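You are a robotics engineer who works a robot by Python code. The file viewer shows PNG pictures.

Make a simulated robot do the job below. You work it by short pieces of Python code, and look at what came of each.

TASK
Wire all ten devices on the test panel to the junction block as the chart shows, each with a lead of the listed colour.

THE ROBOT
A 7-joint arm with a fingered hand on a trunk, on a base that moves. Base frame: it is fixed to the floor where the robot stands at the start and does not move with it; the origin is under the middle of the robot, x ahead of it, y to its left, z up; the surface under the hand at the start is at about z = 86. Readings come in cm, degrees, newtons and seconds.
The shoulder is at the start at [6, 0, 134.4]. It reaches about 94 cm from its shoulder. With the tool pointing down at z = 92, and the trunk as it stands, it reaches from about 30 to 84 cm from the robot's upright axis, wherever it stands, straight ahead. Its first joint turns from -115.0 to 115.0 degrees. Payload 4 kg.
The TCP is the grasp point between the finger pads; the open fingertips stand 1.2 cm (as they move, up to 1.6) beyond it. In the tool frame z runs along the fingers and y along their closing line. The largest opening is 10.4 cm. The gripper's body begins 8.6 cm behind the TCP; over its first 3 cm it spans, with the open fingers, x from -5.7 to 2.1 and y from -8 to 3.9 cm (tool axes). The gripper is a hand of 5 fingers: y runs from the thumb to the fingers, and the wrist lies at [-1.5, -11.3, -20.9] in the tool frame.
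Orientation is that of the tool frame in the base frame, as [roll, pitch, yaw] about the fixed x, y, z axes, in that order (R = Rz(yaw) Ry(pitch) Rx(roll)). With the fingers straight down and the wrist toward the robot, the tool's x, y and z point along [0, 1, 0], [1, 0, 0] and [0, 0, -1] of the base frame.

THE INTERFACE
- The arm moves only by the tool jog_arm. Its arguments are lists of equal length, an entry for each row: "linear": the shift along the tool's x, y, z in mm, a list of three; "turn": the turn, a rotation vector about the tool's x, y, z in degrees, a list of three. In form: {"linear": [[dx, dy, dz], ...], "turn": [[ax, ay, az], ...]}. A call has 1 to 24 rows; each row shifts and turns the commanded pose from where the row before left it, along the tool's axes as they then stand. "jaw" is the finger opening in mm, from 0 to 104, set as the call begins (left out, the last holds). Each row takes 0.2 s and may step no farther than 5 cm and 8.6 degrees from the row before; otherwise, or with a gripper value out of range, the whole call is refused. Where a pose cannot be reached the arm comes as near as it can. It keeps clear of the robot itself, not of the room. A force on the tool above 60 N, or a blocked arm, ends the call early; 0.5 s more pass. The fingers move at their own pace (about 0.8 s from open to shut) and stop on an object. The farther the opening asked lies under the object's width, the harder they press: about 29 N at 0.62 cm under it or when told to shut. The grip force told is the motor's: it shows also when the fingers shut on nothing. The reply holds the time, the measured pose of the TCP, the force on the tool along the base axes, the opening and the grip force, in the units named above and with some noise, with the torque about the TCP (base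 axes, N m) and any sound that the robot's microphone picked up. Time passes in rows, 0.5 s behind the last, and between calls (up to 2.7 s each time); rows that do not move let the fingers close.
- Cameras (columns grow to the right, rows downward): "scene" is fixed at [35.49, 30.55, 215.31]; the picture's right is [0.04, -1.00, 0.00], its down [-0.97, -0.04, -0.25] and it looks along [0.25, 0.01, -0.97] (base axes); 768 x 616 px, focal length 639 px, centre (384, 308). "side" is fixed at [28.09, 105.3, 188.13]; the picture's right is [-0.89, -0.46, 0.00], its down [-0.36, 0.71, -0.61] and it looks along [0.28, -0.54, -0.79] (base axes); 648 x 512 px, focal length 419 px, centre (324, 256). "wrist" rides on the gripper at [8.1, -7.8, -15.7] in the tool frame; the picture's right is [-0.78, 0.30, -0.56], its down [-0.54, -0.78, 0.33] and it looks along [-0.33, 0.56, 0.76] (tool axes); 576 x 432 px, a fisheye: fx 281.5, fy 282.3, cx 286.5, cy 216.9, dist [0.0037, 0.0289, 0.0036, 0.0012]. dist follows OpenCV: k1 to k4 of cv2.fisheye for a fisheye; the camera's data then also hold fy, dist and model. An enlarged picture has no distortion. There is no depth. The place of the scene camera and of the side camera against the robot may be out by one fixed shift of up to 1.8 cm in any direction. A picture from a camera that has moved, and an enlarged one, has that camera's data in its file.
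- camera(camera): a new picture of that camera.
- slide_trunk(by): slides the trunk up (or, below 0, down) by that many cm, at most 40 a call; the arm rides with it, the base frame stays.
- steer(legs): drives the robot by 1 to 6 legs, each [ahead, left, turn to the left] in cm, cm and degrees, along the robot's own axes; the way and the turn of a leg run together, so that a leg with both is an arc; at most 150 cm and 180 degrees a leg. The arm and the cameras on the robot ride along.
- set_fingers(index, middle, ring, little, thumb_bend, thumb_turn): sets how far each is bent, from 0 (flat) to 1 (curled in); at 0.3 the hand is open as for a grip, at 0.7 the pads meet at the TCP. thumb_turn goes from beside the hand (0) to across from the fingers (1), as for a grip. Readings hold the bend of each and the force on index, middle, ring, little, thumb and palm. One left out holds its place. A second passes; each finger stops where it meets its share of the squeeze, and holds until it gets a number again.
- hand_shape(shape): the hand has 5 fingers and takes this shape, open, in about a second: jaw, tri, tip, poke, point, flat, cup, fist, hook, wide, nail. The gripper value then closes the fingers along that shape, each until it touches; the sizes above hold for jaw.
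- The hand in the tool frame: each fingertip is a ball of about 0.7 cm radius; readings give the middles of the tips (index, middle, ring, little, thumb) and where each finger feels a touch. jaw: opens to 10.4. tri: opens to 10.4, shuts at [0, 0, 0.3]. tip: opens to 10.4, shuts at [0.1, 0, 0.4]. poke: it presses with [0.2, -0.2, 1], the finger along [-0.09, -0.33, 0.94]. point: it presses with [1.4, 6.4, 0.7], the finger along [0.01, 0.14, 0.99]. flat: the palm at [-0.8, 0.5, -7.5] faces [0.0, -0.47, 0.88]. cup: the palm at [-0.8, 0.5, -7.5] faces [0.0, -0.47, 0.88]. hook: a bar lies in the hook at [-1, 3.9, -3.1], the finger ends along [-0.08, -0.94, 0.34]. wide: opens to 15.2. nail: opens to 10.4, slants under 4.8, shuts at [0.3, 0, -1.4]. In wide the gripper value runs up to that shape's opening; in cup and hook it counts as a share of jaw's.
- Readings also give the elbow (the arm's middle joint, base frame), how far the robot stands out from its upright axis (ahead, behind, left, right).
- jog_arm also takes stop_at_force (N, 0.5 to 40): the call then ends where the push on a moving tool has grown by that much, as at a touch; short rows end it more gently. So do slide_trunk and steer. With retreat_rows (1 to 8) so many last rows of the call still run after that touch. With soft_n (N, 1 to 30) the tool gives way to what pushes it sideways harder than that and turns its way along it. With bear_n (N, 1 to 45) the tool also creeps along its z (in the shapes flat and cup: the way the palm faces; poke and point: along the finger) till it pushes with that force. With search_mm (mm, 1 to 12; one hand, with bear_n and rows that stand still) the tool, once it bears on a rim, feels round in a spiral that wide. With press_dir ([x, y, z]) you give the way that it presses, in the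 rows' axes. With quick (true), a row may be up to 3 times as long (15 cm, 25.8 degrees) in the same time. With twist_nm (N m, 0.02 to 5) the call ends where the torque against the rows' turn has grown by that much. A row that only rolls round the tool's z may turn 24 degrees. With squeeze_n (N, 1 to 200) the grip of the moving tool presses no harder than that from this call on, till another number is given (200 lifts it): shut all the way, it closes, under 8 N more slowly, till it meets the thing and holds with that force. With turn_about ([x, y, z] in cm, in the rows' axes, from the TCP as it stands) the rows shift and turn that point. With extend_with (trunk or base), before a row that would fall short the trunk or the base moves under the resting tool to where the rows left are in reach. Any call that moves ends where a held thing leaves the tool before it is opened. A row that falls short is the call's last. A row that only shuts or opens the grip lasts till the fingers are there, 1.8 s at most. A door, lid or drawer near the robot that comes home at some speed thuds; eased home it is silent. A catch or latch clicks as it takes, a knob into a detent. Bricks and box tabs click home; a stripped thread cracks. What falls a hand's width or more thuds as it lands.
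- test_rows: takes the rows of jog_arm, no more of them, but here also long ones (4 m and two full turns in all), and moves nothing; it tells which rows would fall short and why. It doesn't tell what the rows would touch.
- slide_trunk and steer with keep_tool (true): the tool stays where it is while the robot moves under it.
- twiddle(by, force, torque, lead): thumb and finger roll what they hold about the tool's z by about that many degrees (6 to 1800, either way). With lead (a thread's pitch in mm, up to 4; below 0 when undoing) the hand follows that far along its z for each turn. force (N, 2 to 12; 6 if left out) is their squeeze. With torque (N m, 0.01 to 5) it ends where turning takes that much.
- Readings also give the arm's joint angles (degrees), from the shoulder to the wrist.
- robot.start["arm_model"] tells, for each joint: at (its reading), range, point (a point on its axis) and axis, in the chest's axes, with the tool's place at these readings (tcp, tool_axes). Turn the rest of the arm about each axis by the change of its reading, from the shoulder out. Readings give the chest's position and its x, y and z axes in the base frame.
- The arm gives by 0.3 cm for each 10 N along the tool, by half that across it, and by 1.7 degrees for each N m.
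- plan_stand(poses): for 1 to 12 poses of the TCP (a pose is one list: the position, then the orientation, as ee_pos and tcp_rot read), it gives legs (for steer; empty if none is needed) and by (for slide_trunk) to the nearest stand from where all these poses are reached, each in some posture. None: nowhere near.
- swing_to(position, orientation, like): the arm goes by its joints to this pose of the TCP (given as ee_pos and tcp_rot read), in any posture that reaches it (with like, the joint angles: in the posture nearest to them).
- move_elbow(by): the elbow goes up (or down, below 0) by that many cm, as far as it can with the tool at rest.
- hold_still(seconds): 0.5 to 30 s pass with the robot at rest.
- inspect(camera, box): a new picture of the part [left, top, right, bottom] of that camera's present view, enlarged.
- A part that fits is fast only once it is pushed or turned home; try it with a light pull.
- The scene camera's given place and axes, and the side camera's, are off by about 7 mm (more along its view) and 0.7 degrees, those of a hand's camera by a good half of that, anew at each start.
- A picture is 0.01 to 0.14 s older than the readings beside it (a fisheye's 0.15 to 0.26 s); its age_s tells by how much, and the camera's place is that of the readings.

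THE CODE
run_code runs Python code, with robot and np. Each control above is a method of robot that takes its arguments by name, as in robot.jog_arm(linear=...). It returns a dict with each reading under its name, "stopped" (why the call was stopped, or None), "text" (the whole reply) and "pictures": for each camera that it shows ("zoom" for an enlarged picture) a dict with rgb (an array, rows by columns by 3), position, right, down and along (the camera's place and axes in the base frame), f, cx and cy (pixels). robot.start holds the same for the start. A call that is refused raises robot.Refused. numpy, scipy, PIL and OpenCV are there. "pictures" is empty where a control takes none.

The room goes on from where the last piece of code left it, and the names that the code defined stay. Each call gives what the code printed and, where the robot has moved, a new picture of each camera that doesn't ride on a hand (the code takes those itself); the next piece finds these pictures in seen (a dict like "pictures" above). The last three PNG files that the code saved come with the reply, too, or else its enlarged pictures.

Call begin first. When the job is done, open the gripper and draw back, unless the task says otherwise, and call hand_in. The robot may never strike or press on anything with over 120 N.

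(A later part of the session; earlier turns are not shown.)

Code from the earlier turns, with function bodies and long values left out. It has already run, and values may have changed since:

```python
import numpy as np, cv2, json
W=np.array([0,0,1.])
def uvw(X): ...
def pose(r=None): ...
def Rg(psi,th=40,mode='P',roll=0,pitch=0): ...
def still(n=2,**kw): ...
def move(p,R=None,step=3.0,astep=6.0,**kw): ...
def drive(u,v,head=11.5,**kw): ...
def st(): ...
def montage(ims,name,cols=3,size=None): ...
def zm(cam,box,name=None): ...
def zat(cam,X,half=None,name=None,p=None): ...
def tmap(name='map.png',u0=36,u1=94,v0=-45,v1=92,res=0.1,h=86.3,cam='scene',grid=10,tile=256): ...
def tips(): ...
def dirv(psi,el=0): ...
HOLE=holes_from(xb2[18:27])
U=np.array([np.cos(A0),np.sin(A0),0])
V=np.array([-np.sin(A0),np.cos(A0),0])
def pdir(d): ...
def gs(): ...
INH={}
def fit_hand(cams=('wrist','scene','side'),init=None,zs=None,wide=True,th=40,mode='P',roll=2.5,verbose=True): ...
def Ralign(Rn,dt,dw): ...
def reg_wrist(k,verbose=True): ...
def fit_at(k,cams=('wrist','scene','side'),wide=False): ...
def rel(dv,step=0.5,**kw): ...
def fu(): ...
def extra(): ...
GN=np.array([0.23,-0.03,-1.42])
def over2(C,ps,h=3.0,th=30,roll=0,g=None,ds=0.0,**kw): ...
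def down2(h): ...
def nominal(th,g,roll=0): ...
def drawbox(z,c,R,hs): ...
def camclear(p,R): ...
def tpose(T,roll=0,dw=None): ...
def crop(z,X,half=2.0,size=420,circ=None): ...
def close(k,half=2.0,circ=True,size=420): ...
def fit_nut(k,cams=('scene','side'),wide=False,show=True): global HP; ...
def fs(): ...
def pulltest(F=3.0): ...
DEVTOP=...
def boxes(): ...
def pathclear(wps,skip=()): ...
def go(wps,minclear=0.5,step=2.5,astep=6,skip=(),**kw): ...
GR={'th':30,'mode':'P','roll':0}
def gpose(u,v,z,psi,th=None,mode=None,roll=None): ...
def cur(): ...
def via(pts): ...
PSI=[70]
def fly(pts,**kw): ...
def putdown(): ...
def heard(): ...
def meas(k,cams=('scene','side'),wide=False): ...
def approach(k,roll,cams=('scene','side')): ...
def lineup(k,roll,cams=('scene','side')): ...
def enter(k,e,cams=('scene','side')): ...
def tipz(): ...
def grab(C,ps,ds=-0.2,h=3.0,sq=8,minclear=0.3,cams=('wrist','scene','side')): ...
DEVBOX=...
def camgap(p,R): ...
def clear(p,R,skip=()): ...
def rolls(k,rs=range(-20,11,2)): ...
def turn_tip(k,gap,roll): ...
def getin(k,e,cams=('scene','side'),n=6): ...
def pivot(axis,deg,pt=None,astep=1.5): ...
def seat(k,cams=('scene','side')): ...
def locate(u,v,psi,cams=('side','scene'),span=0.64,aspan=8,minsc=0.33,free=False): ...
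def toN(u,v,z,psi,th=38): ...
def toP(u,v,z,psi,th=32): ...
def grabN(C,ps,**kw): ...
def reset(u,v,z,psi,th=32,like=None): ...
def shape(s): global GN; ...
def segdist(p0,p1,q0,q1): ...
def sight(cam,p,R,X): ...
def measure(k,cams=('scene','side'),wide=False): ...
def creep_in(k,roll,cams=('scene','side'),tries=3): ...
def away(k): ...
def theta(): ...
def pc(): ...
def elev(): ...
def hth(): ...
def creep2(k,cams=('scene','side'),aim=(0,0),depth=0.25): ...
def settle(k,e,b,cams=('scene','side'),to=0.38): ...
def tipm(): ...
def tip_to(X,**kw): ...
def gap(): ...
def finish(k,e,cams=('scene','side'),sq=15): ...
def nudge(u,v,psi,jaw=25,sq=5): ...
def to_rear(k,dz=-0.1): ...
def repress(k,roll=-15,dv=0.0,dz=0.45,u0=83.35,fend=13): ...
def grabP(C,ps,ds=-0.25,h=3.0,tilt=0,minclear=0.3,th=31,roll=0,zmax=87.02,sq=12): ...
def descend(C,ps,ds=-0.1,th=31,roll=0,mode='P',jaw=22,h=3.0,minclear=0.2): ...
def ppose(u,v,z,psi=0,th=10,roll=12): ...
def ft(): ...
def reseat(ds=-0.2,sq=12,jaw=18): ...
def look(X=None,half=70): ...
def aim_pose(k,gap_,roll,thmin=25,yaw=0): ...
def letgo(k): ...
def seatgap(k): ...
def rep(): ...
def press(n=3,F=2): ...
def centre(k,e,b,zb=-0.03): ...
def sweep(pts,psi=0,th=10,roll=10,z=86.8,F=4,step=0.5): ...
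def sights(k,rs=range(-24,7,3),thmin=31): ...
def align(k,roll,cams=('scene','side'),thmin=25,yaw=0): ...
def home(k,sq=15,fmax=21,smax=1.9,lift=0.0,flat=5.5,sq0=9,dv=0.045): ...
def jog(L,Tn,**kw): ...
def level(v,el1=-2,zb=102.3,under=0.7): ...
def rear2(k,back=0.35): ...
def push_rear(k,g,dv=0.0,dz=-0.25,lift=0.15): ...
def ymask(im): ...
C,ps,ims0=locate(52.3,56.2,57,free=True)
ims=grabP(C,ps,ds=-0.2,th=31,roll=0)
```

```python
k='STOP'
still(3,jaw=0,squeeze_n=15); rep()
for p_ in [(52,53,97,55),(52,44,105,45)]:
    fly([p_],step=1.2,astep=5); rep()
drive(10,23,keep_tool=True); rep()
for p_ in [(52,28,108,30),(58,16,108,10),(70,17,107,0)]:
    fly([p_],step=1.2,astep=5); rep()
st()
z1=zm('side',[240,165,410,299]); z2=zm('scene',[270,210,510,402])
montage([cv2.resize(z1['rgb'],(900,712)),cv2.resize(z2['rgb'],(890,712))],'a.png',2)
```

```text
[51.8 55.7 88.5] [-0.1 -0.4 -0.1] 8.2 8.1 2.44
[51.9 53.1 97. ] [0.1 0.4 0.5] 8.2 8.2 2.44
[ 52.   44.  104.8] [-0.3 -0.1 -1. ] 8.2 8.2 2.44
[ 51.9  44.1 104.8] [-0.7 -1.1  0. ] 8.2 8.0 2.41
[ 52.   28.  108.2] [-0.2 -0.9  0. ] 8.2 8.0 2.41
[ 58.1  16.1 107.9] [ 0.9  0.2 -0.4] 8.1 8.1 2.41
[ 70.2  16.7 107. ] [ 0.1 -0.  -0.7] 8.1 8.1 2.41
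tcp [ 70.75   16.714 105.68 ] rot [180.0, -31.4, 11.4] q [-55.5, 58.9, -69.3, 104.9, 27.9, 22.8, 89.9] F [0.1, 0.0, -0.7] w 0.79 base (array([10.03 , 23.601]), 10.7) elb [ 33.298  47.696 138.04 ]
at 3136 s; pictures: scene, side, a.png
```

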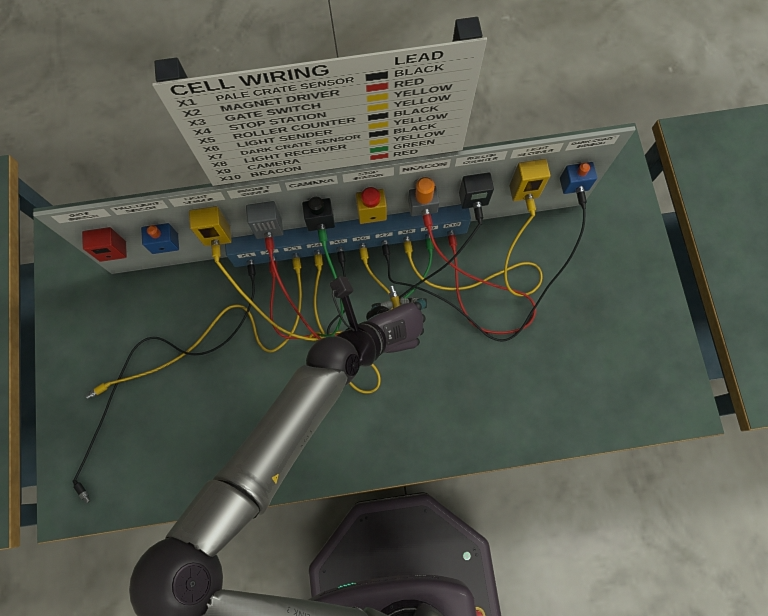

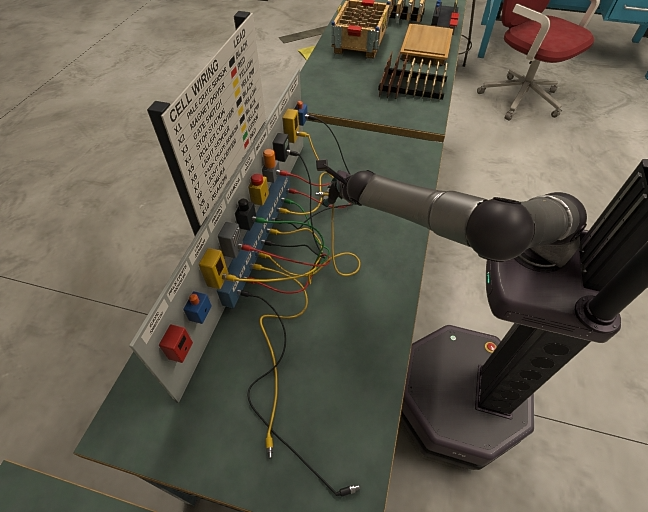

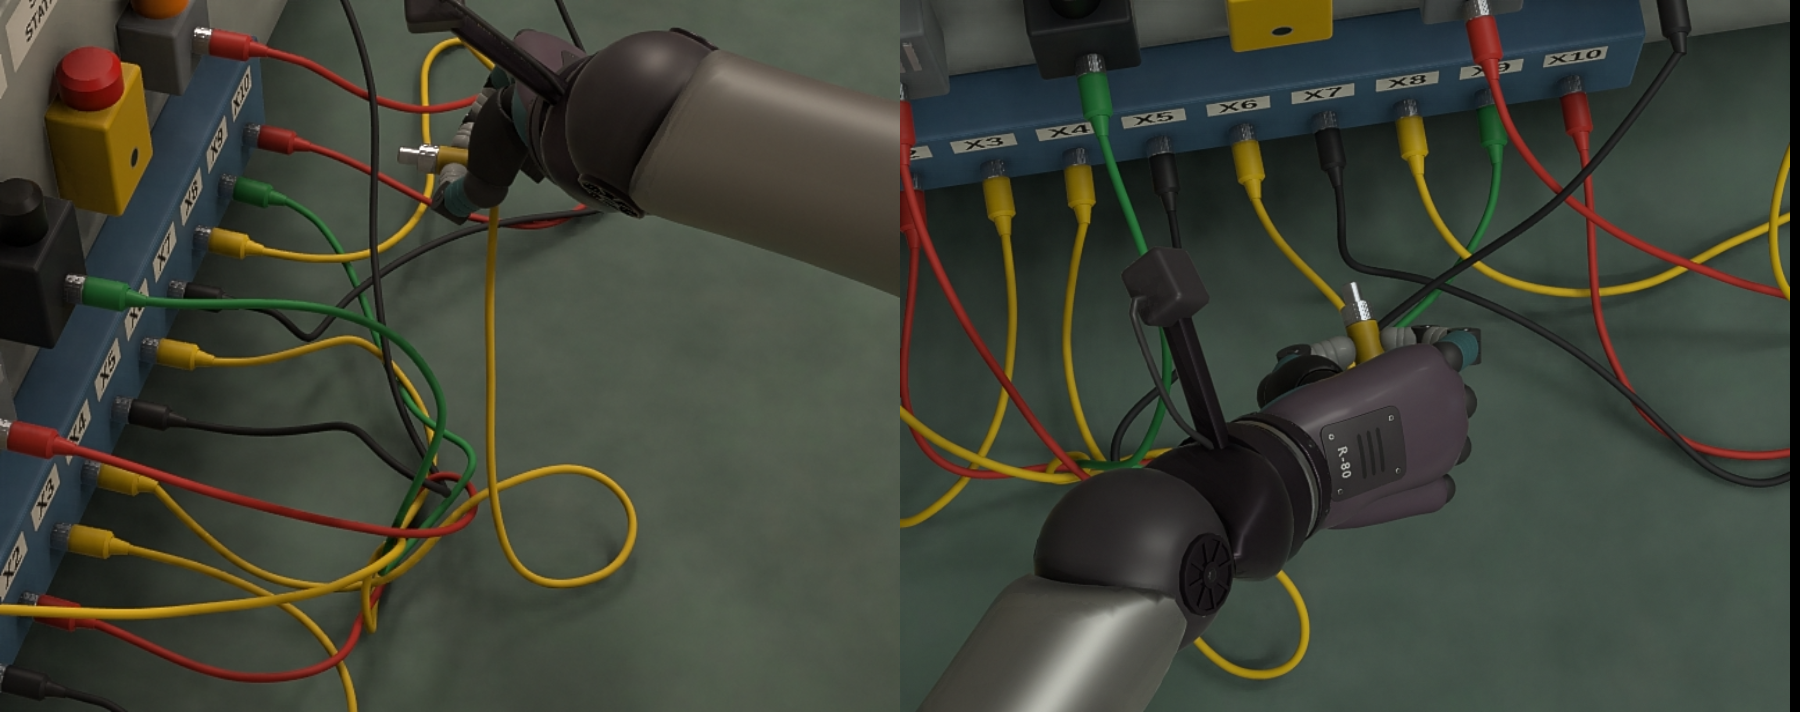

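```python
fly([(79.5,18.6,104.4,0)],step=0.9); still(3); rep(); st()
ims=fit_hand(('wrist','scene','side'),init=(INH['c'],INH['d']),wide=True); print(theta(),pc(),tipm()); print(rolls(k,range(-24,11,3))); sights(k,thmin=25)
for r_ in (-18,-12,-6,-3,0,3):
    P_=aim_pose(k,0,r_,25)[0]; print(r_,clear(P_[0]+U*1.7,P_[1]))
print(DEVBOX,DEVTOP)
montage(ims,'a.png',3)
```

```text
[ 79.2  18.9 104.4] [-0.   0.3 -0.5] 8.0 8.1 2.41
tcp [ 79.718  18.821 103.03 ] rot [179.8, -30.7, 11.9] q [-46.2, 69.1, -66.3, 84.3, 28.9, 31.8, 94.9] F [0.3, -0.2, -0.5] w 0.79 base (array([10.03 , 23.601]), 10.7) elb [ 38.929  46.289 132.12 ]
in hand c [ 0.192 -0.144 -1.216] d [ 0.848 -0.092  0.521] tip [ 82.428  19.263 104.125] psi 5.3 el -0.9 [0.43, 0.7, 0.66]
31.561964358697086 [ 79.262  18.967 104.173] [ 79.22   18.994 104.397]
[(-24, 3.65, 0.6), (-21, 3.69, 0.6), (-18, 3.83, 0.6), (-15, 4.0, 0.6), (-12, 4.17, 0.6), (-9, 4.34, 0.6), (-6, 4.51, 0.6), (-3, 4.73, 0.6), (0, 4.97, 0.6), (3, 5.05, 0.6), (6, 5.05, 0.6), (9, 5.05, 0.6)]
-24 2.1 2.6 | -21 1.2 2.4 | -18 0.4 2.3 | -15 -0.5 2.2 | -12 -0.4 2.1 | -9 0.5 2.0 | -6 1.0 2.0 | -3 0.9 2.1 | 0 0.7 2.1 | 3 0.6 2.1 | 6 0.6 2.1 | 
-18 (0.6, 'thT', 'STOP')
-12 (0.6, 'thT', 'STOP')
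-6 (0.6, 'thT', 'STOP')
-3 (0.6, 'thT', 'STOP')
0 (0.6, 'thT', 'STOP')
3 (0.6, 'thT', 'STOP')
{'GATE': 108.5, 'PALE': 108, 'LSEND': 111.5, 'MAGNET': 110, 'CAMERA': 108.7, 'STOP': 108.9, 'BEACON': 106.9, 'ROLLER': 109.4, 'LRECV': 111.5, 'DARK': 107.7} {'GATE': 110, 'PALE': 111, 'LSEND': 112, 'MAGNET': 110.5, 'CAMERA': 112.5, 'STOP': 112.5, 'BEACON': 114, 'ROLLER': 110, 'LRECV': 112, 'DARK': 111}
at 3139 s; pictures: scene, side, a.png
```

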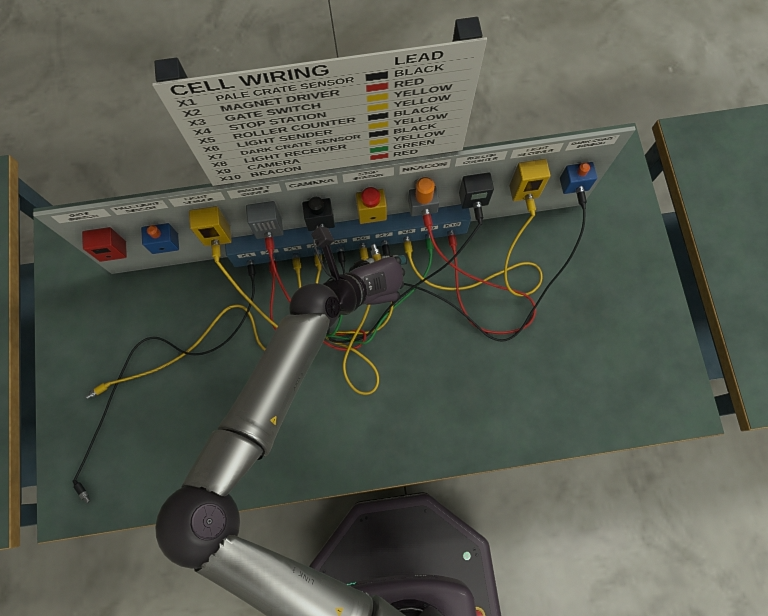

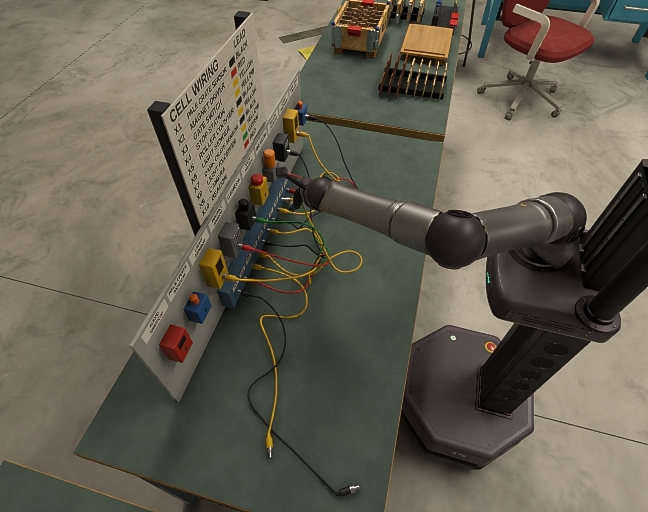

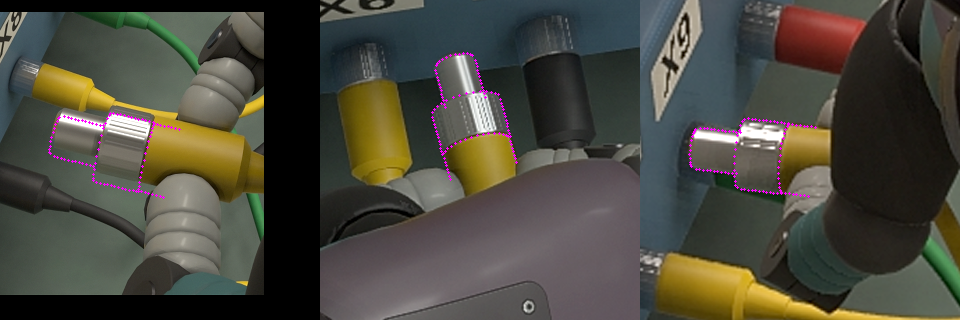

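```python
(p,R),el=aim_pose(k,2.0,-5,25,0); go([(p-U*1.5,R),(p,R)],step=0.8,astep=3,minclear=0.2); PSI[0]=0; still(3)
e,d,ims=measure(k,('scene','side'),wide=True)
(p,R),el=aim_pose(k,1.3,-5,25,0); move(p,R,step=0.3,astep=1.2); still(3)
e,d,ims1=measure(k,('scene','side'),wide=True); e2,b,ims2=fit_nut(k,wide=True); print(theta(),hth()); rep()
montage(ims+ims1+ims2+close(k,size=320),'a.png',3)
```

```text
tip-hole [-1.91  0.03  0.13] dir 1.3 1.9 [0.53, 0.49]
  tip-hole [-1.33 -0.01  0.07] dir -0.5 0.3 [0.53, 0.48]
tip-hole [-1.377  0.008 -0.112] body [0.004 0.199] dir 0.1 -5.6 -5.6 [0.49, 0.42]
35.46756641068085 29.92159300639692
[ 83.2  18.4 104.3] [-0.3 -0.1  0.1] 8.1 8.1 2.41
at 3143 s; pictures: scene, side, a.png
```

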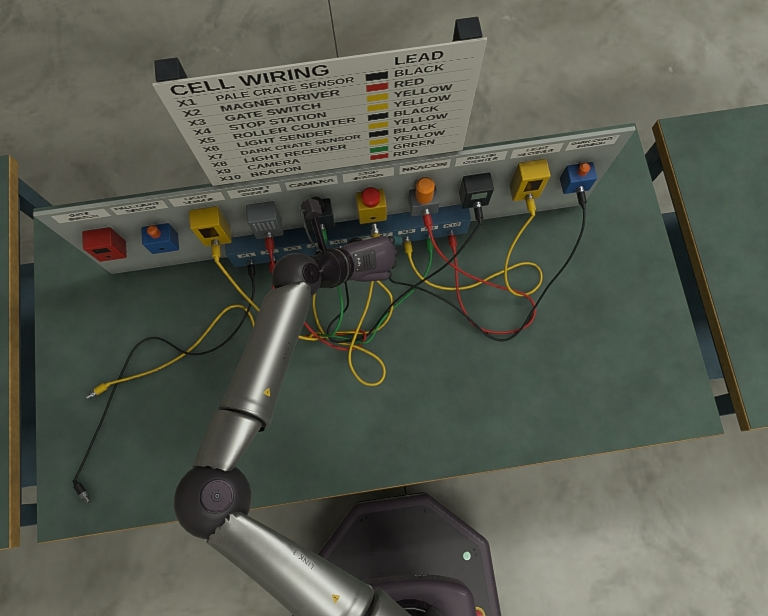

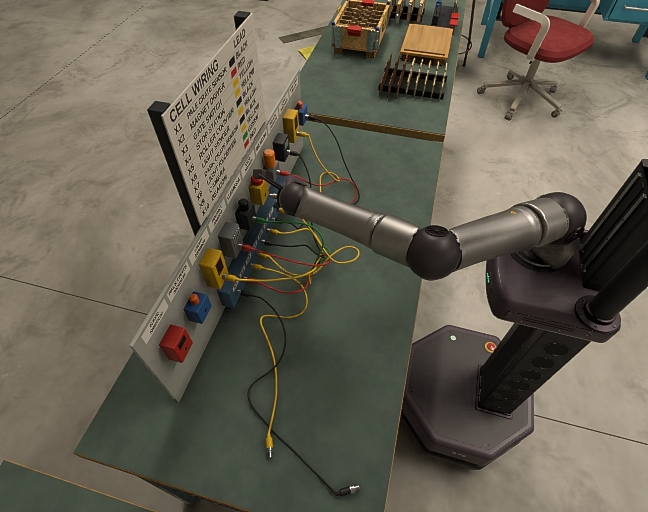

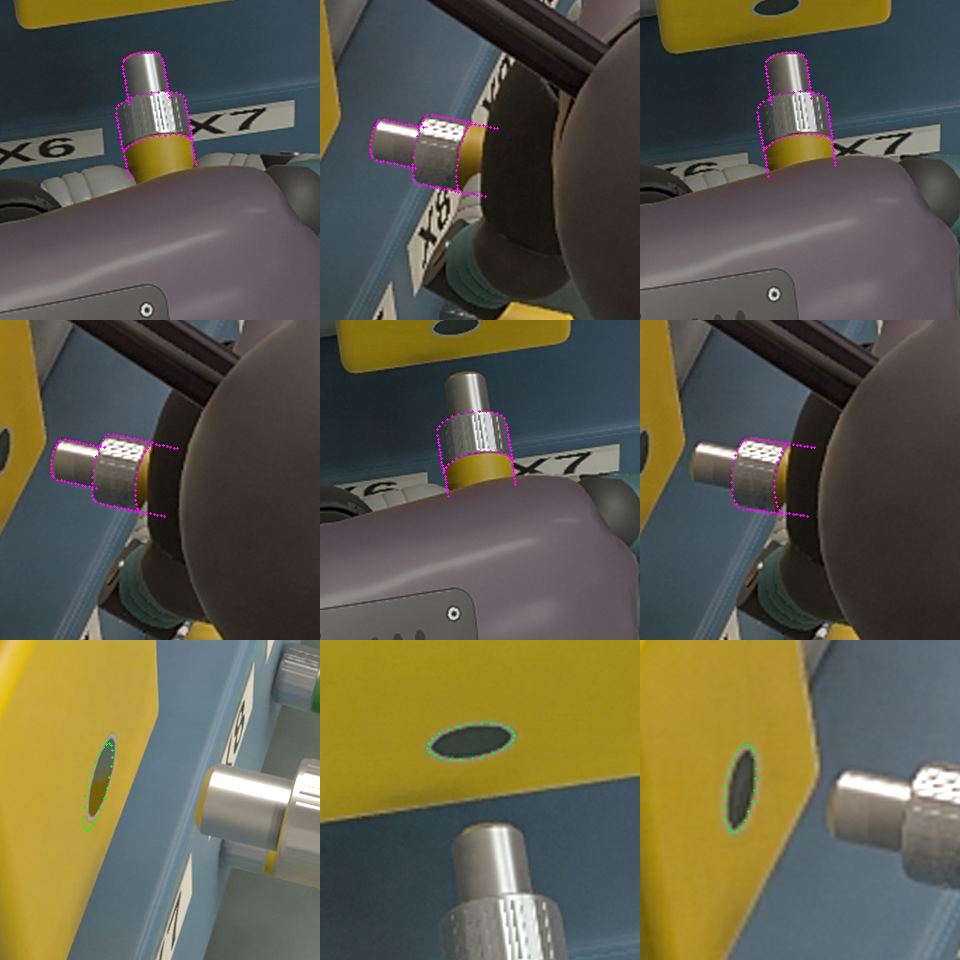

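```python
p0=pose()[0].copy(); rel(U*1.1-W*0.05,step=0.12); still(3); print(uvw(pose()[0]-p0)); e2,b,ims2=fit_nut(k,wide=True); rep()
montage(close(k,size=420)+ims2,'a.png',3)
```

```text
[ 0.943 -0.033 -0.17 ]
tip-hole [-0.311 -0.074 -0.243] body [-0.053 -0.008] dir -0.4 -4.2 -4.2 [0.54, 0.4]
[ 84.1  18.4 104.1] [-0.4  0.2 -0.2] 7.5 7.5 2.41
at 3146 s; pictures: scene, side, a.png
```

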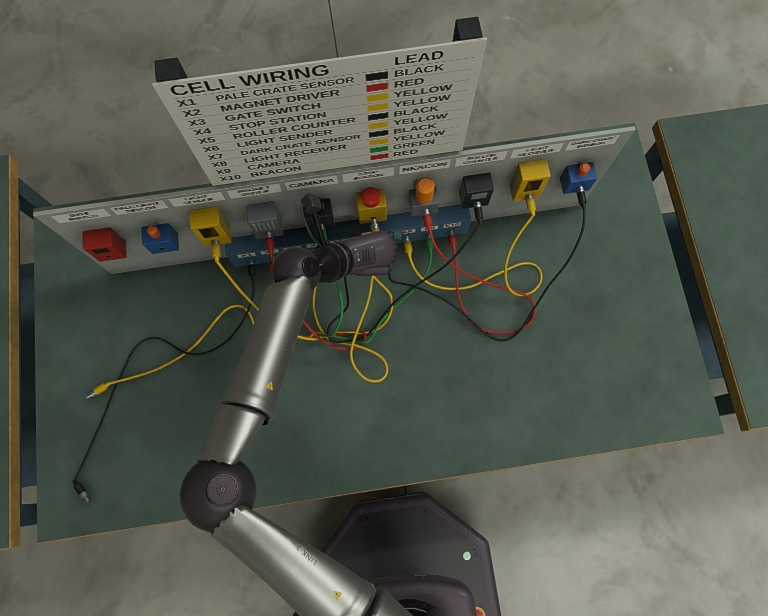

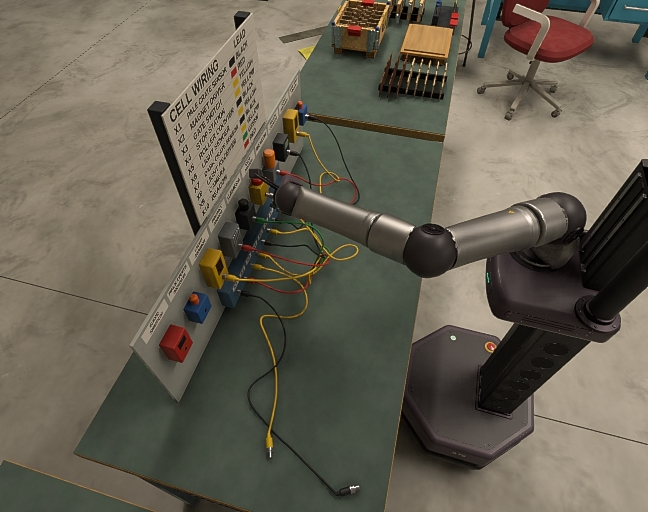

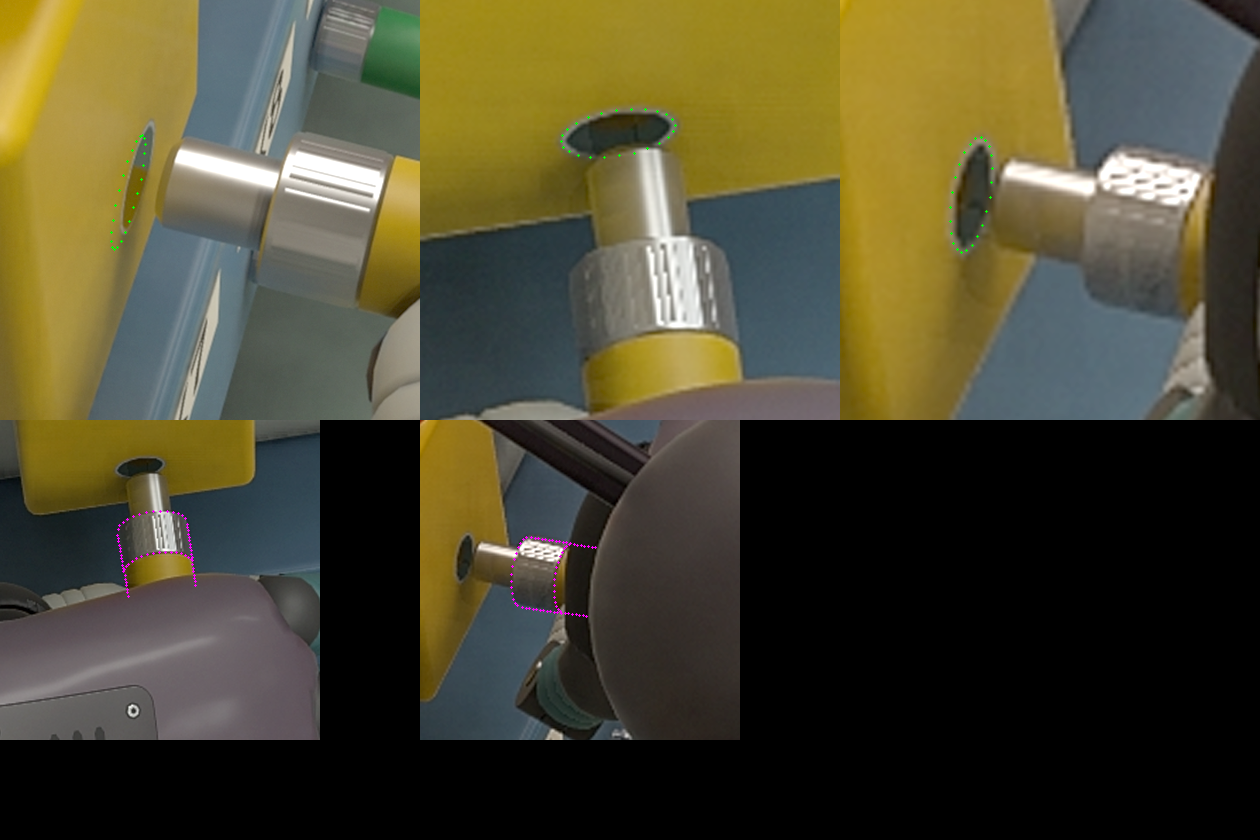

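```python
p0=pose()[0].copy(); rel(U*0.12+V*0.08+W*0.12,step=0.06); still(3); print(uvw(pose()[0]-p0)); ims0=close(k,size=320)
rel(U*0.45,step=0.06); still(4); fs(); print(uvw(pose()[0]-p0))
e,b,ims3=fit_nut(k,wide=True)
montage(ims0+close(k,size=320)+ims3,'a.png',3)
```

```text
[0.257 0.059 0.22 ]
F [-4.598 -1.086 -0.79 ] ff 15.3 14.2 0.1 shear 0.19 0.18 tcp [ 85.262  18.024 103.04 ] []
[ 0.638 -0.123  0.23 ]
tip-hole [ 0.313 -0.006 -0.133] body [-0.117  0.254] dir 2.0 -7.0 -7.0 [0.52, 0.4]
at 3151 s; pictures: scene, side, a.png
```

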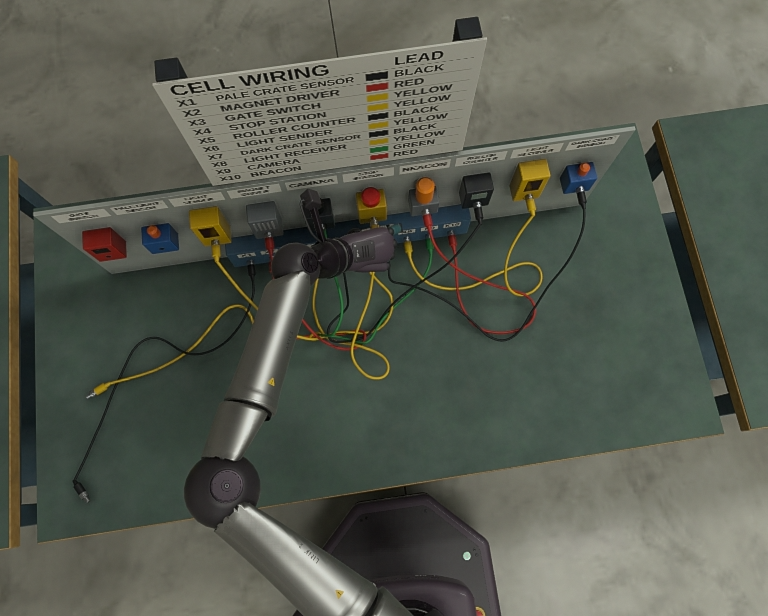

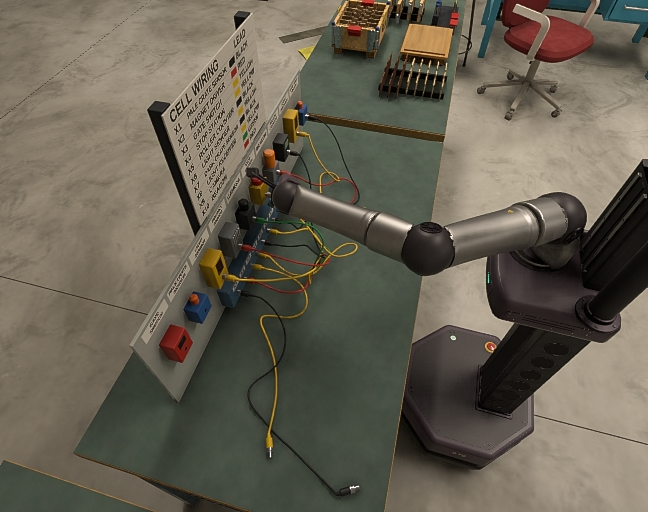

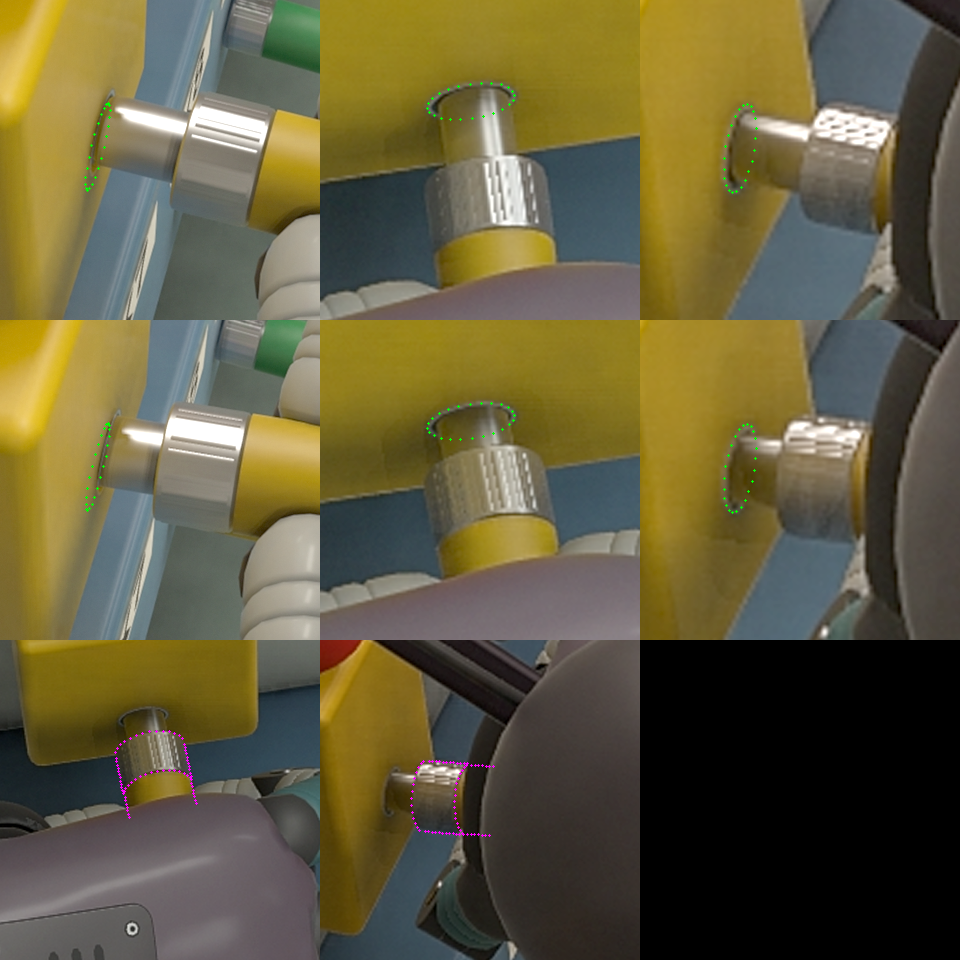

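```python
rel(U*0.05-W*0.13+V*0.06,step=0.05); still(3); fs()
sn=home(k,sq=17,sq0=15,fmax=19,smax=1.3); print('snap',sn,tipm())
g,ims2=seatgap(k)
w=zat('wrist',HOLE[k]-U*2,half=60)['rgb']
montage([cv2.resize(w,(426,320))]+ims2+close(k,size=320),'a.png',3)
```

```text
F [-3.277 -1.024 -1.27 ] ff 15.2 14.7 0.0 shear -0.07 0.26 tcp [ 85.35   18.251 102.92 ] []
  [sound] heard: snap
   ['heard: snap'] at 1.20
  push -6.7/0.1/-1.0(2.48) -9.1/-0.2/-0.7(2.48) -9.7/-0.9/-1.3(2.36) -10.7/-0.1/-0.5(2.49) -12.2/-0.8/-0.0(2.26) -13.3/-0.9/-0.7(2.26) -14.6/-1.9/-0.5(2.41) -12.1/-2.6/-0.3(2.41)
F [-12.051  -2.64   -0.32 ] ff 18.6 15.3 0.0 shear 0.00 -0.09 tcp [ 86.143  18.382 102.83 ] []
snap True [ 85.805  18.699 104.297]
  seat STOP gap 0.16 score 0.11
at 3166 s; pictures: scene, side, a.png
```

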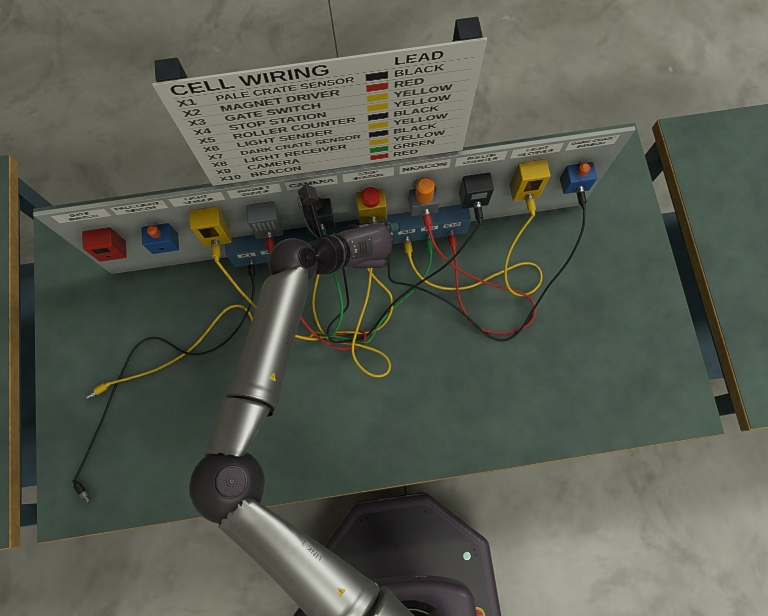

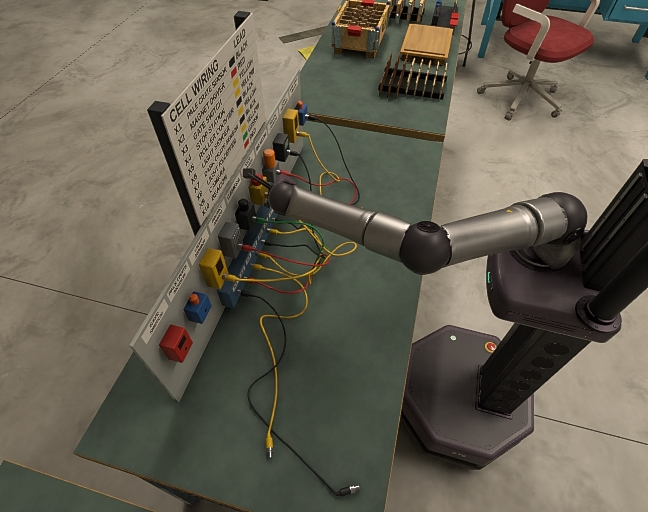

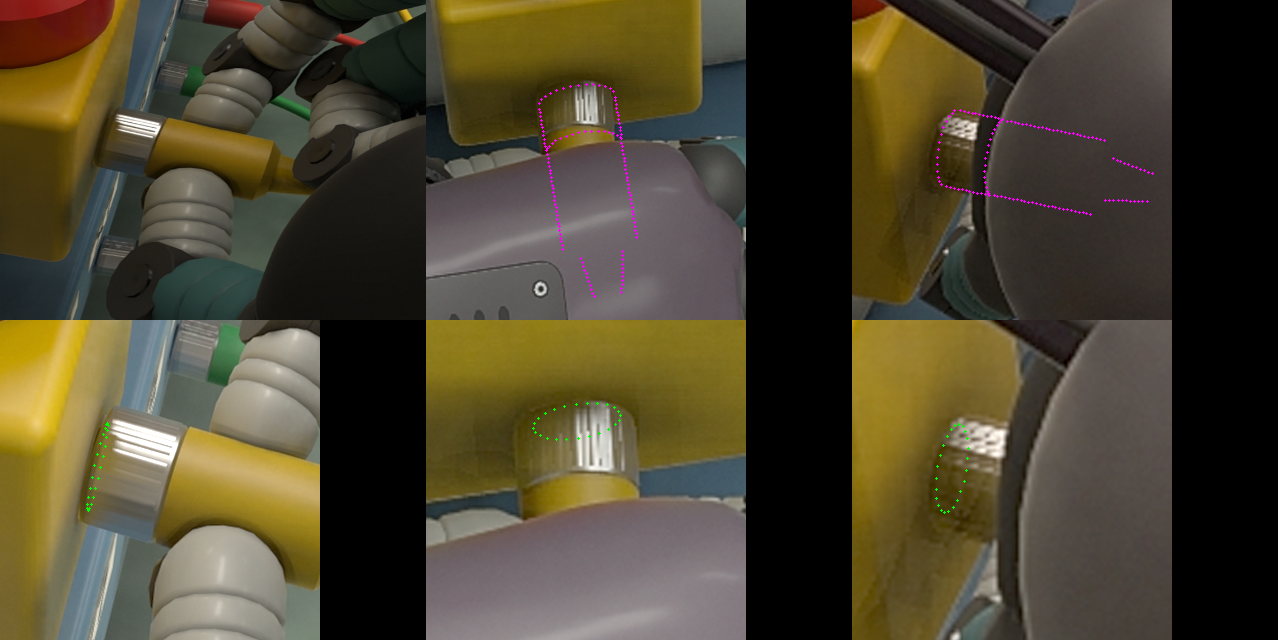

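```python
rel(-V*0.15+U*0.12,step=0.05); still(3); fs(); letgo(k); g_,ims=seatgap(k); seatgap('CAMERA')
fly([(70,20,112,10),(62,30,112,50)],step=2.5); st()
m=tmap('a.png',38,92,35,92,0.045)
```

```text
F [-14.818  -1.41   -0.83 ] ff 18.5 16.6 0.0 shear 0.00 -0.08 tcp [ 86.174  18.335 102.85 ] []
  last push -14.8
  pull 3.6 []
  slid [ 3.4 -3.1  0.1] [5.2, 0.1, 0.0, 0.0, 2.5, 0.0]
  open [0.0, 0.0, 0.0, 0.1, 0.1, 0.0]
  seat STOP gap 0.02 score 0.35
  seat CAMERA gap 0.06 score 0.27
tcp [ 62.207  30.238 110.73 ] rot [-179.7, -31.2, 61.9] q [-52.4, 15.5, -46.5, 127.0, 5.3, -3.3, 55.8] F [0.0, 0.4, 0.6] w 2.76 base (array([10.028, 23.592]), 10.7) elb [ 21.721  30.208 153.51 ]
at 3184 s; pictures: scene, side, a.png
```

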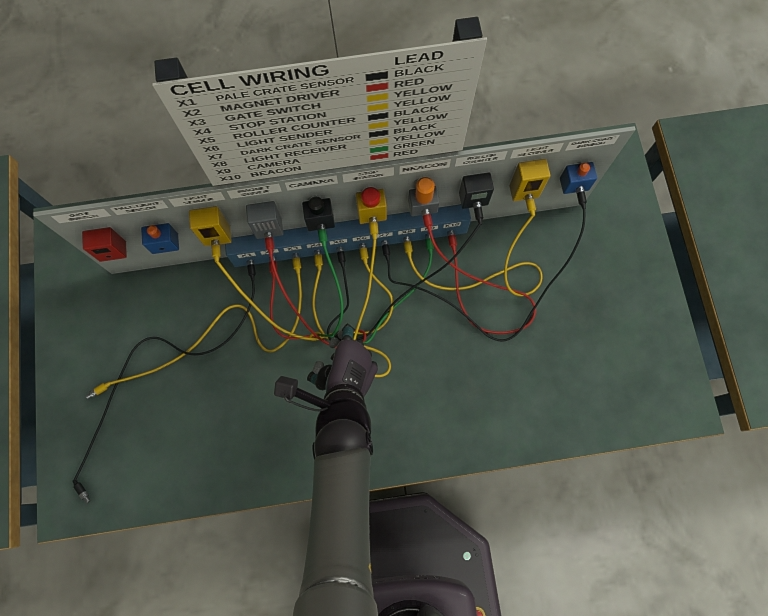

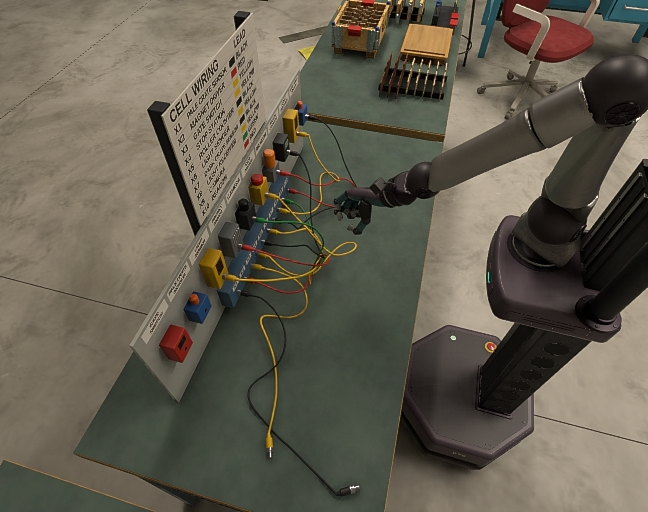

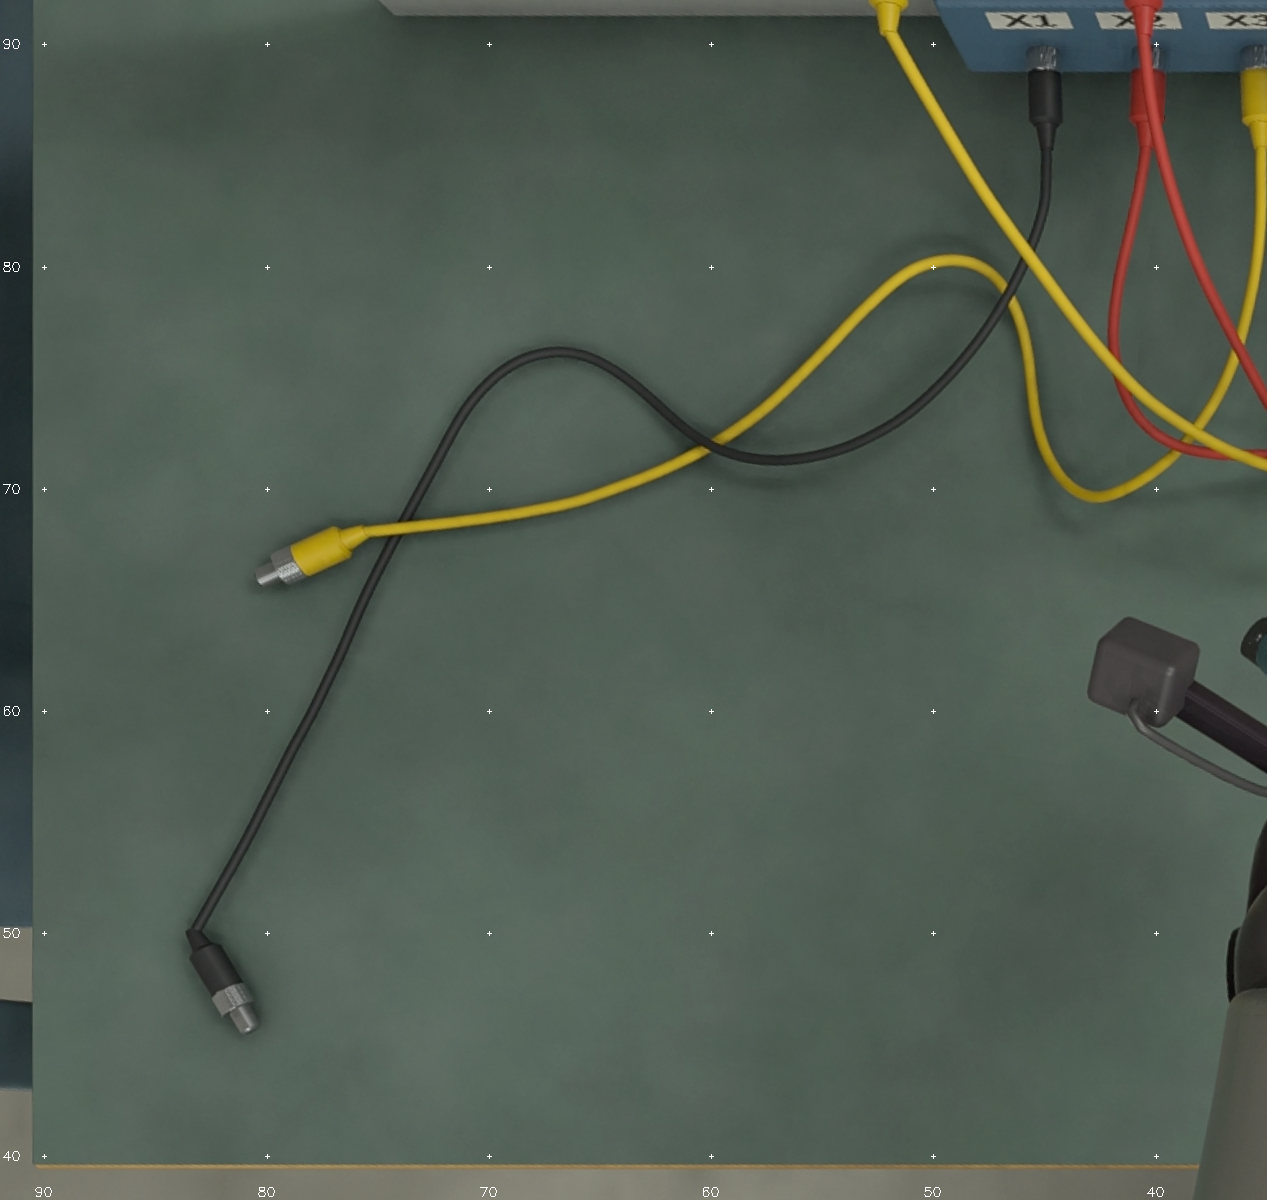

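```python
C,ps,ims0=locate(67.1,77.7,115,free=True)
fly([(58,34,112,80)],step=2.5); drive(10,64); st(); still(3,jaw=22,squeeze_n=8)
GR.update(mode='P',th=29,roll=6)
fly([(67.1,77.7,97,ps)],step=2.5)
ims=grabP(C,ps,ds=-0.25,th=29,roll=6); montage(ims0+ims,'a.png',5); st()
```

```text
plug [67.167 77.247 86.758] psi 112.9 el -4.2 score 0.67
tcp [ 57.89   76.437 110.71 ] rot [179.8, -30.7, 92.0] q [21.2, 10.5, 26.8, 129.3, -74.5, -11.2, 101.7] F [0.1, 0.2, 0.4] w 2.76 base (array([ 9.198, 64.949]), 11.0) elb [ 21.391  62.533 154.36 ]
pressed z 86.78 87.3 [2.3, 0.0, 0.0, 0.0, 0.1, 0.0] 3 off [-0.01 -0.11]
Traceback (most recent call last):
  File "code294", line 5, in <module>
    ims=grabP(C,ps,ds=-0.25,th=29,roll=6); montage(ims0+ims,'a.png',5); st()
  File "code139", line 14, in grabP
    montage([zat('wrist',C,half=70)['rgb'],zat('side',C)['rgb']],'a.png',2); raise RuntimeError('too high')
                                                                             ^^^^^^^^^^^^^^^^^^^^^^^^^^^^^^
RuntimeError: too high
at 3199 s; pictures: scene, side, a.png
```

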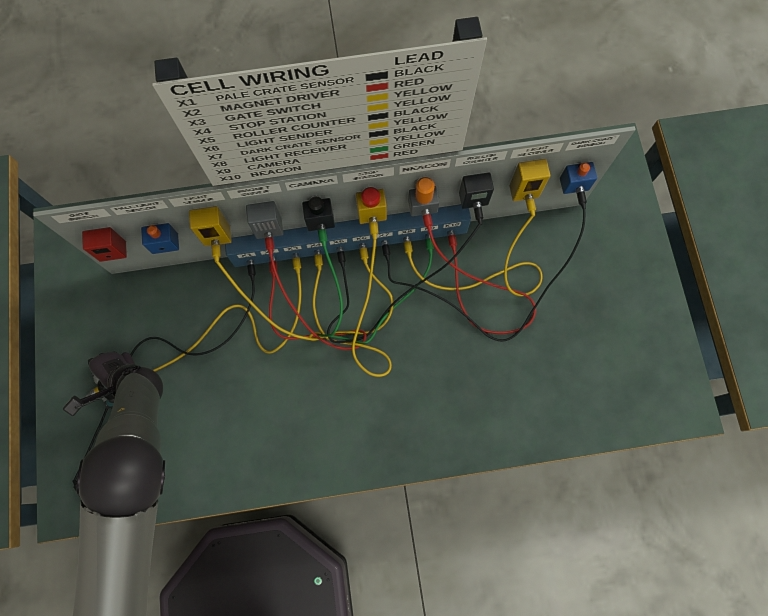

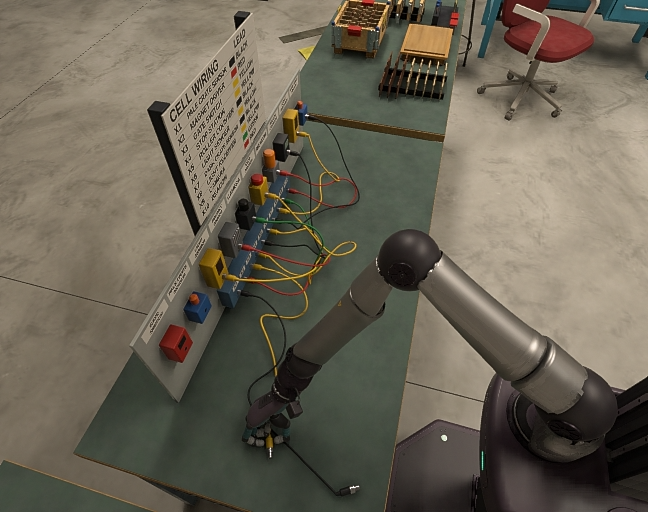

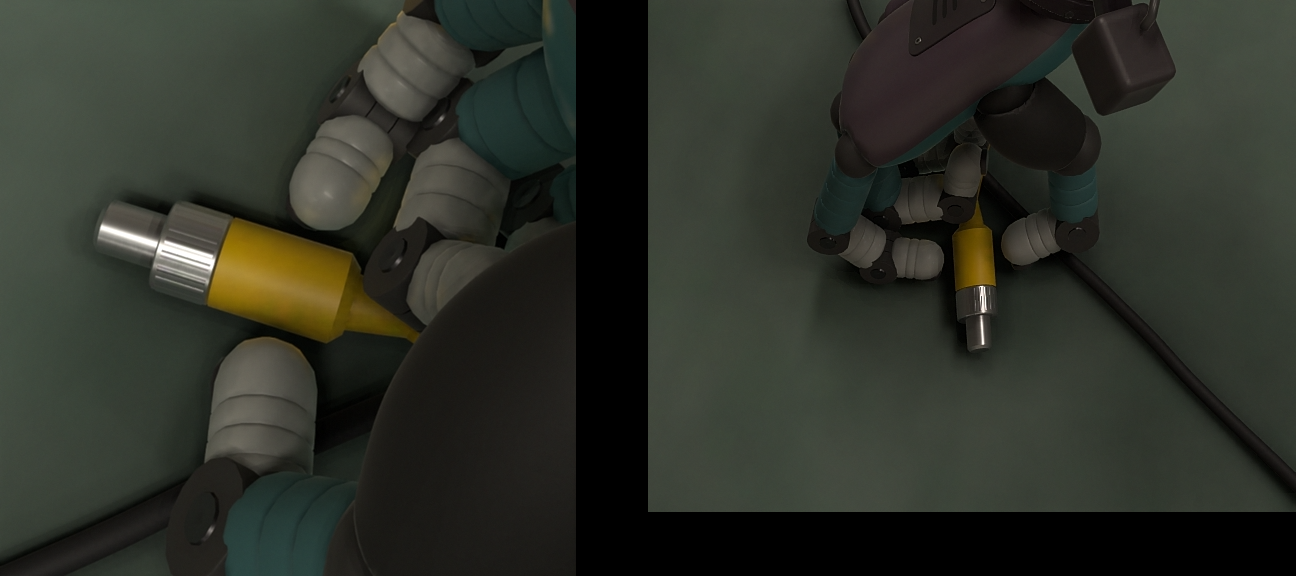

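```python
rel(W*0.15,step=0.1); pivot(dirv(ps),-3); GR.update(roll=3); print(tips()[[0,4]].round(2))
for i in range(2):
    r=still(4,bear_n=3,press_dir=pdir(-W)); print(tips()[[0,4],2].round(2),r['finger forces'])
    if tipz()<86.93: break
r=still(6,bear_n=3,press_dir=pdir(-W),jaw=0,squeeze_n=6); t=tips(); print('closed z',t[0][2].round(2),t[4][2].round(2),'gap %.2f'%gap(),r['finger forces'])
still(2,jaw=0,squeeze_n=12); rel(W*1.8,step=0.6); still(2); rep()
Rn=Rg(0,GR['th'],'P',3); INH['c']=GN+Rn.T@(U*0.25-W*0.1); INH['d']=Rn.T@U
ims=fit_hand(('wrist','scene','side'),init=(INH['c'],INH['d']),wide=True); print(theta(),pc(),tipm()); montage(ims,'a.png',3)
```

```text
[[68.91 77.92 86.83]
 [65.47 76.43 87.26]]
[86.78 87.13] [1.1, 0.1, 0.0, 0.0, 0.0, 0.0]
[86.77 87.01] [1.7, 0.1, 0.0, 0.1, 0.0, 0.0]
closed z 86.88 87.03 gap 2.45 [7.3, 0.1, 0.1, 0.0, 7.2, 0.0]
[67.2 77.  88.5] [-0.4 -0.1 -0.2] 11.3 11.6 2.32
in hand c [ 0.459 -0.046 -1.242] d [ 0.828 -0.064  0.557] tip [65.612 80.064 88.236] psi 116.5 el -4.2 [0.56, 0.53, 0.48]
33.89593950356924 [67.025 77.225 88.468] [66.967 77.055 88.561]
at 3207 s; pictures: scene, side, a.png
```

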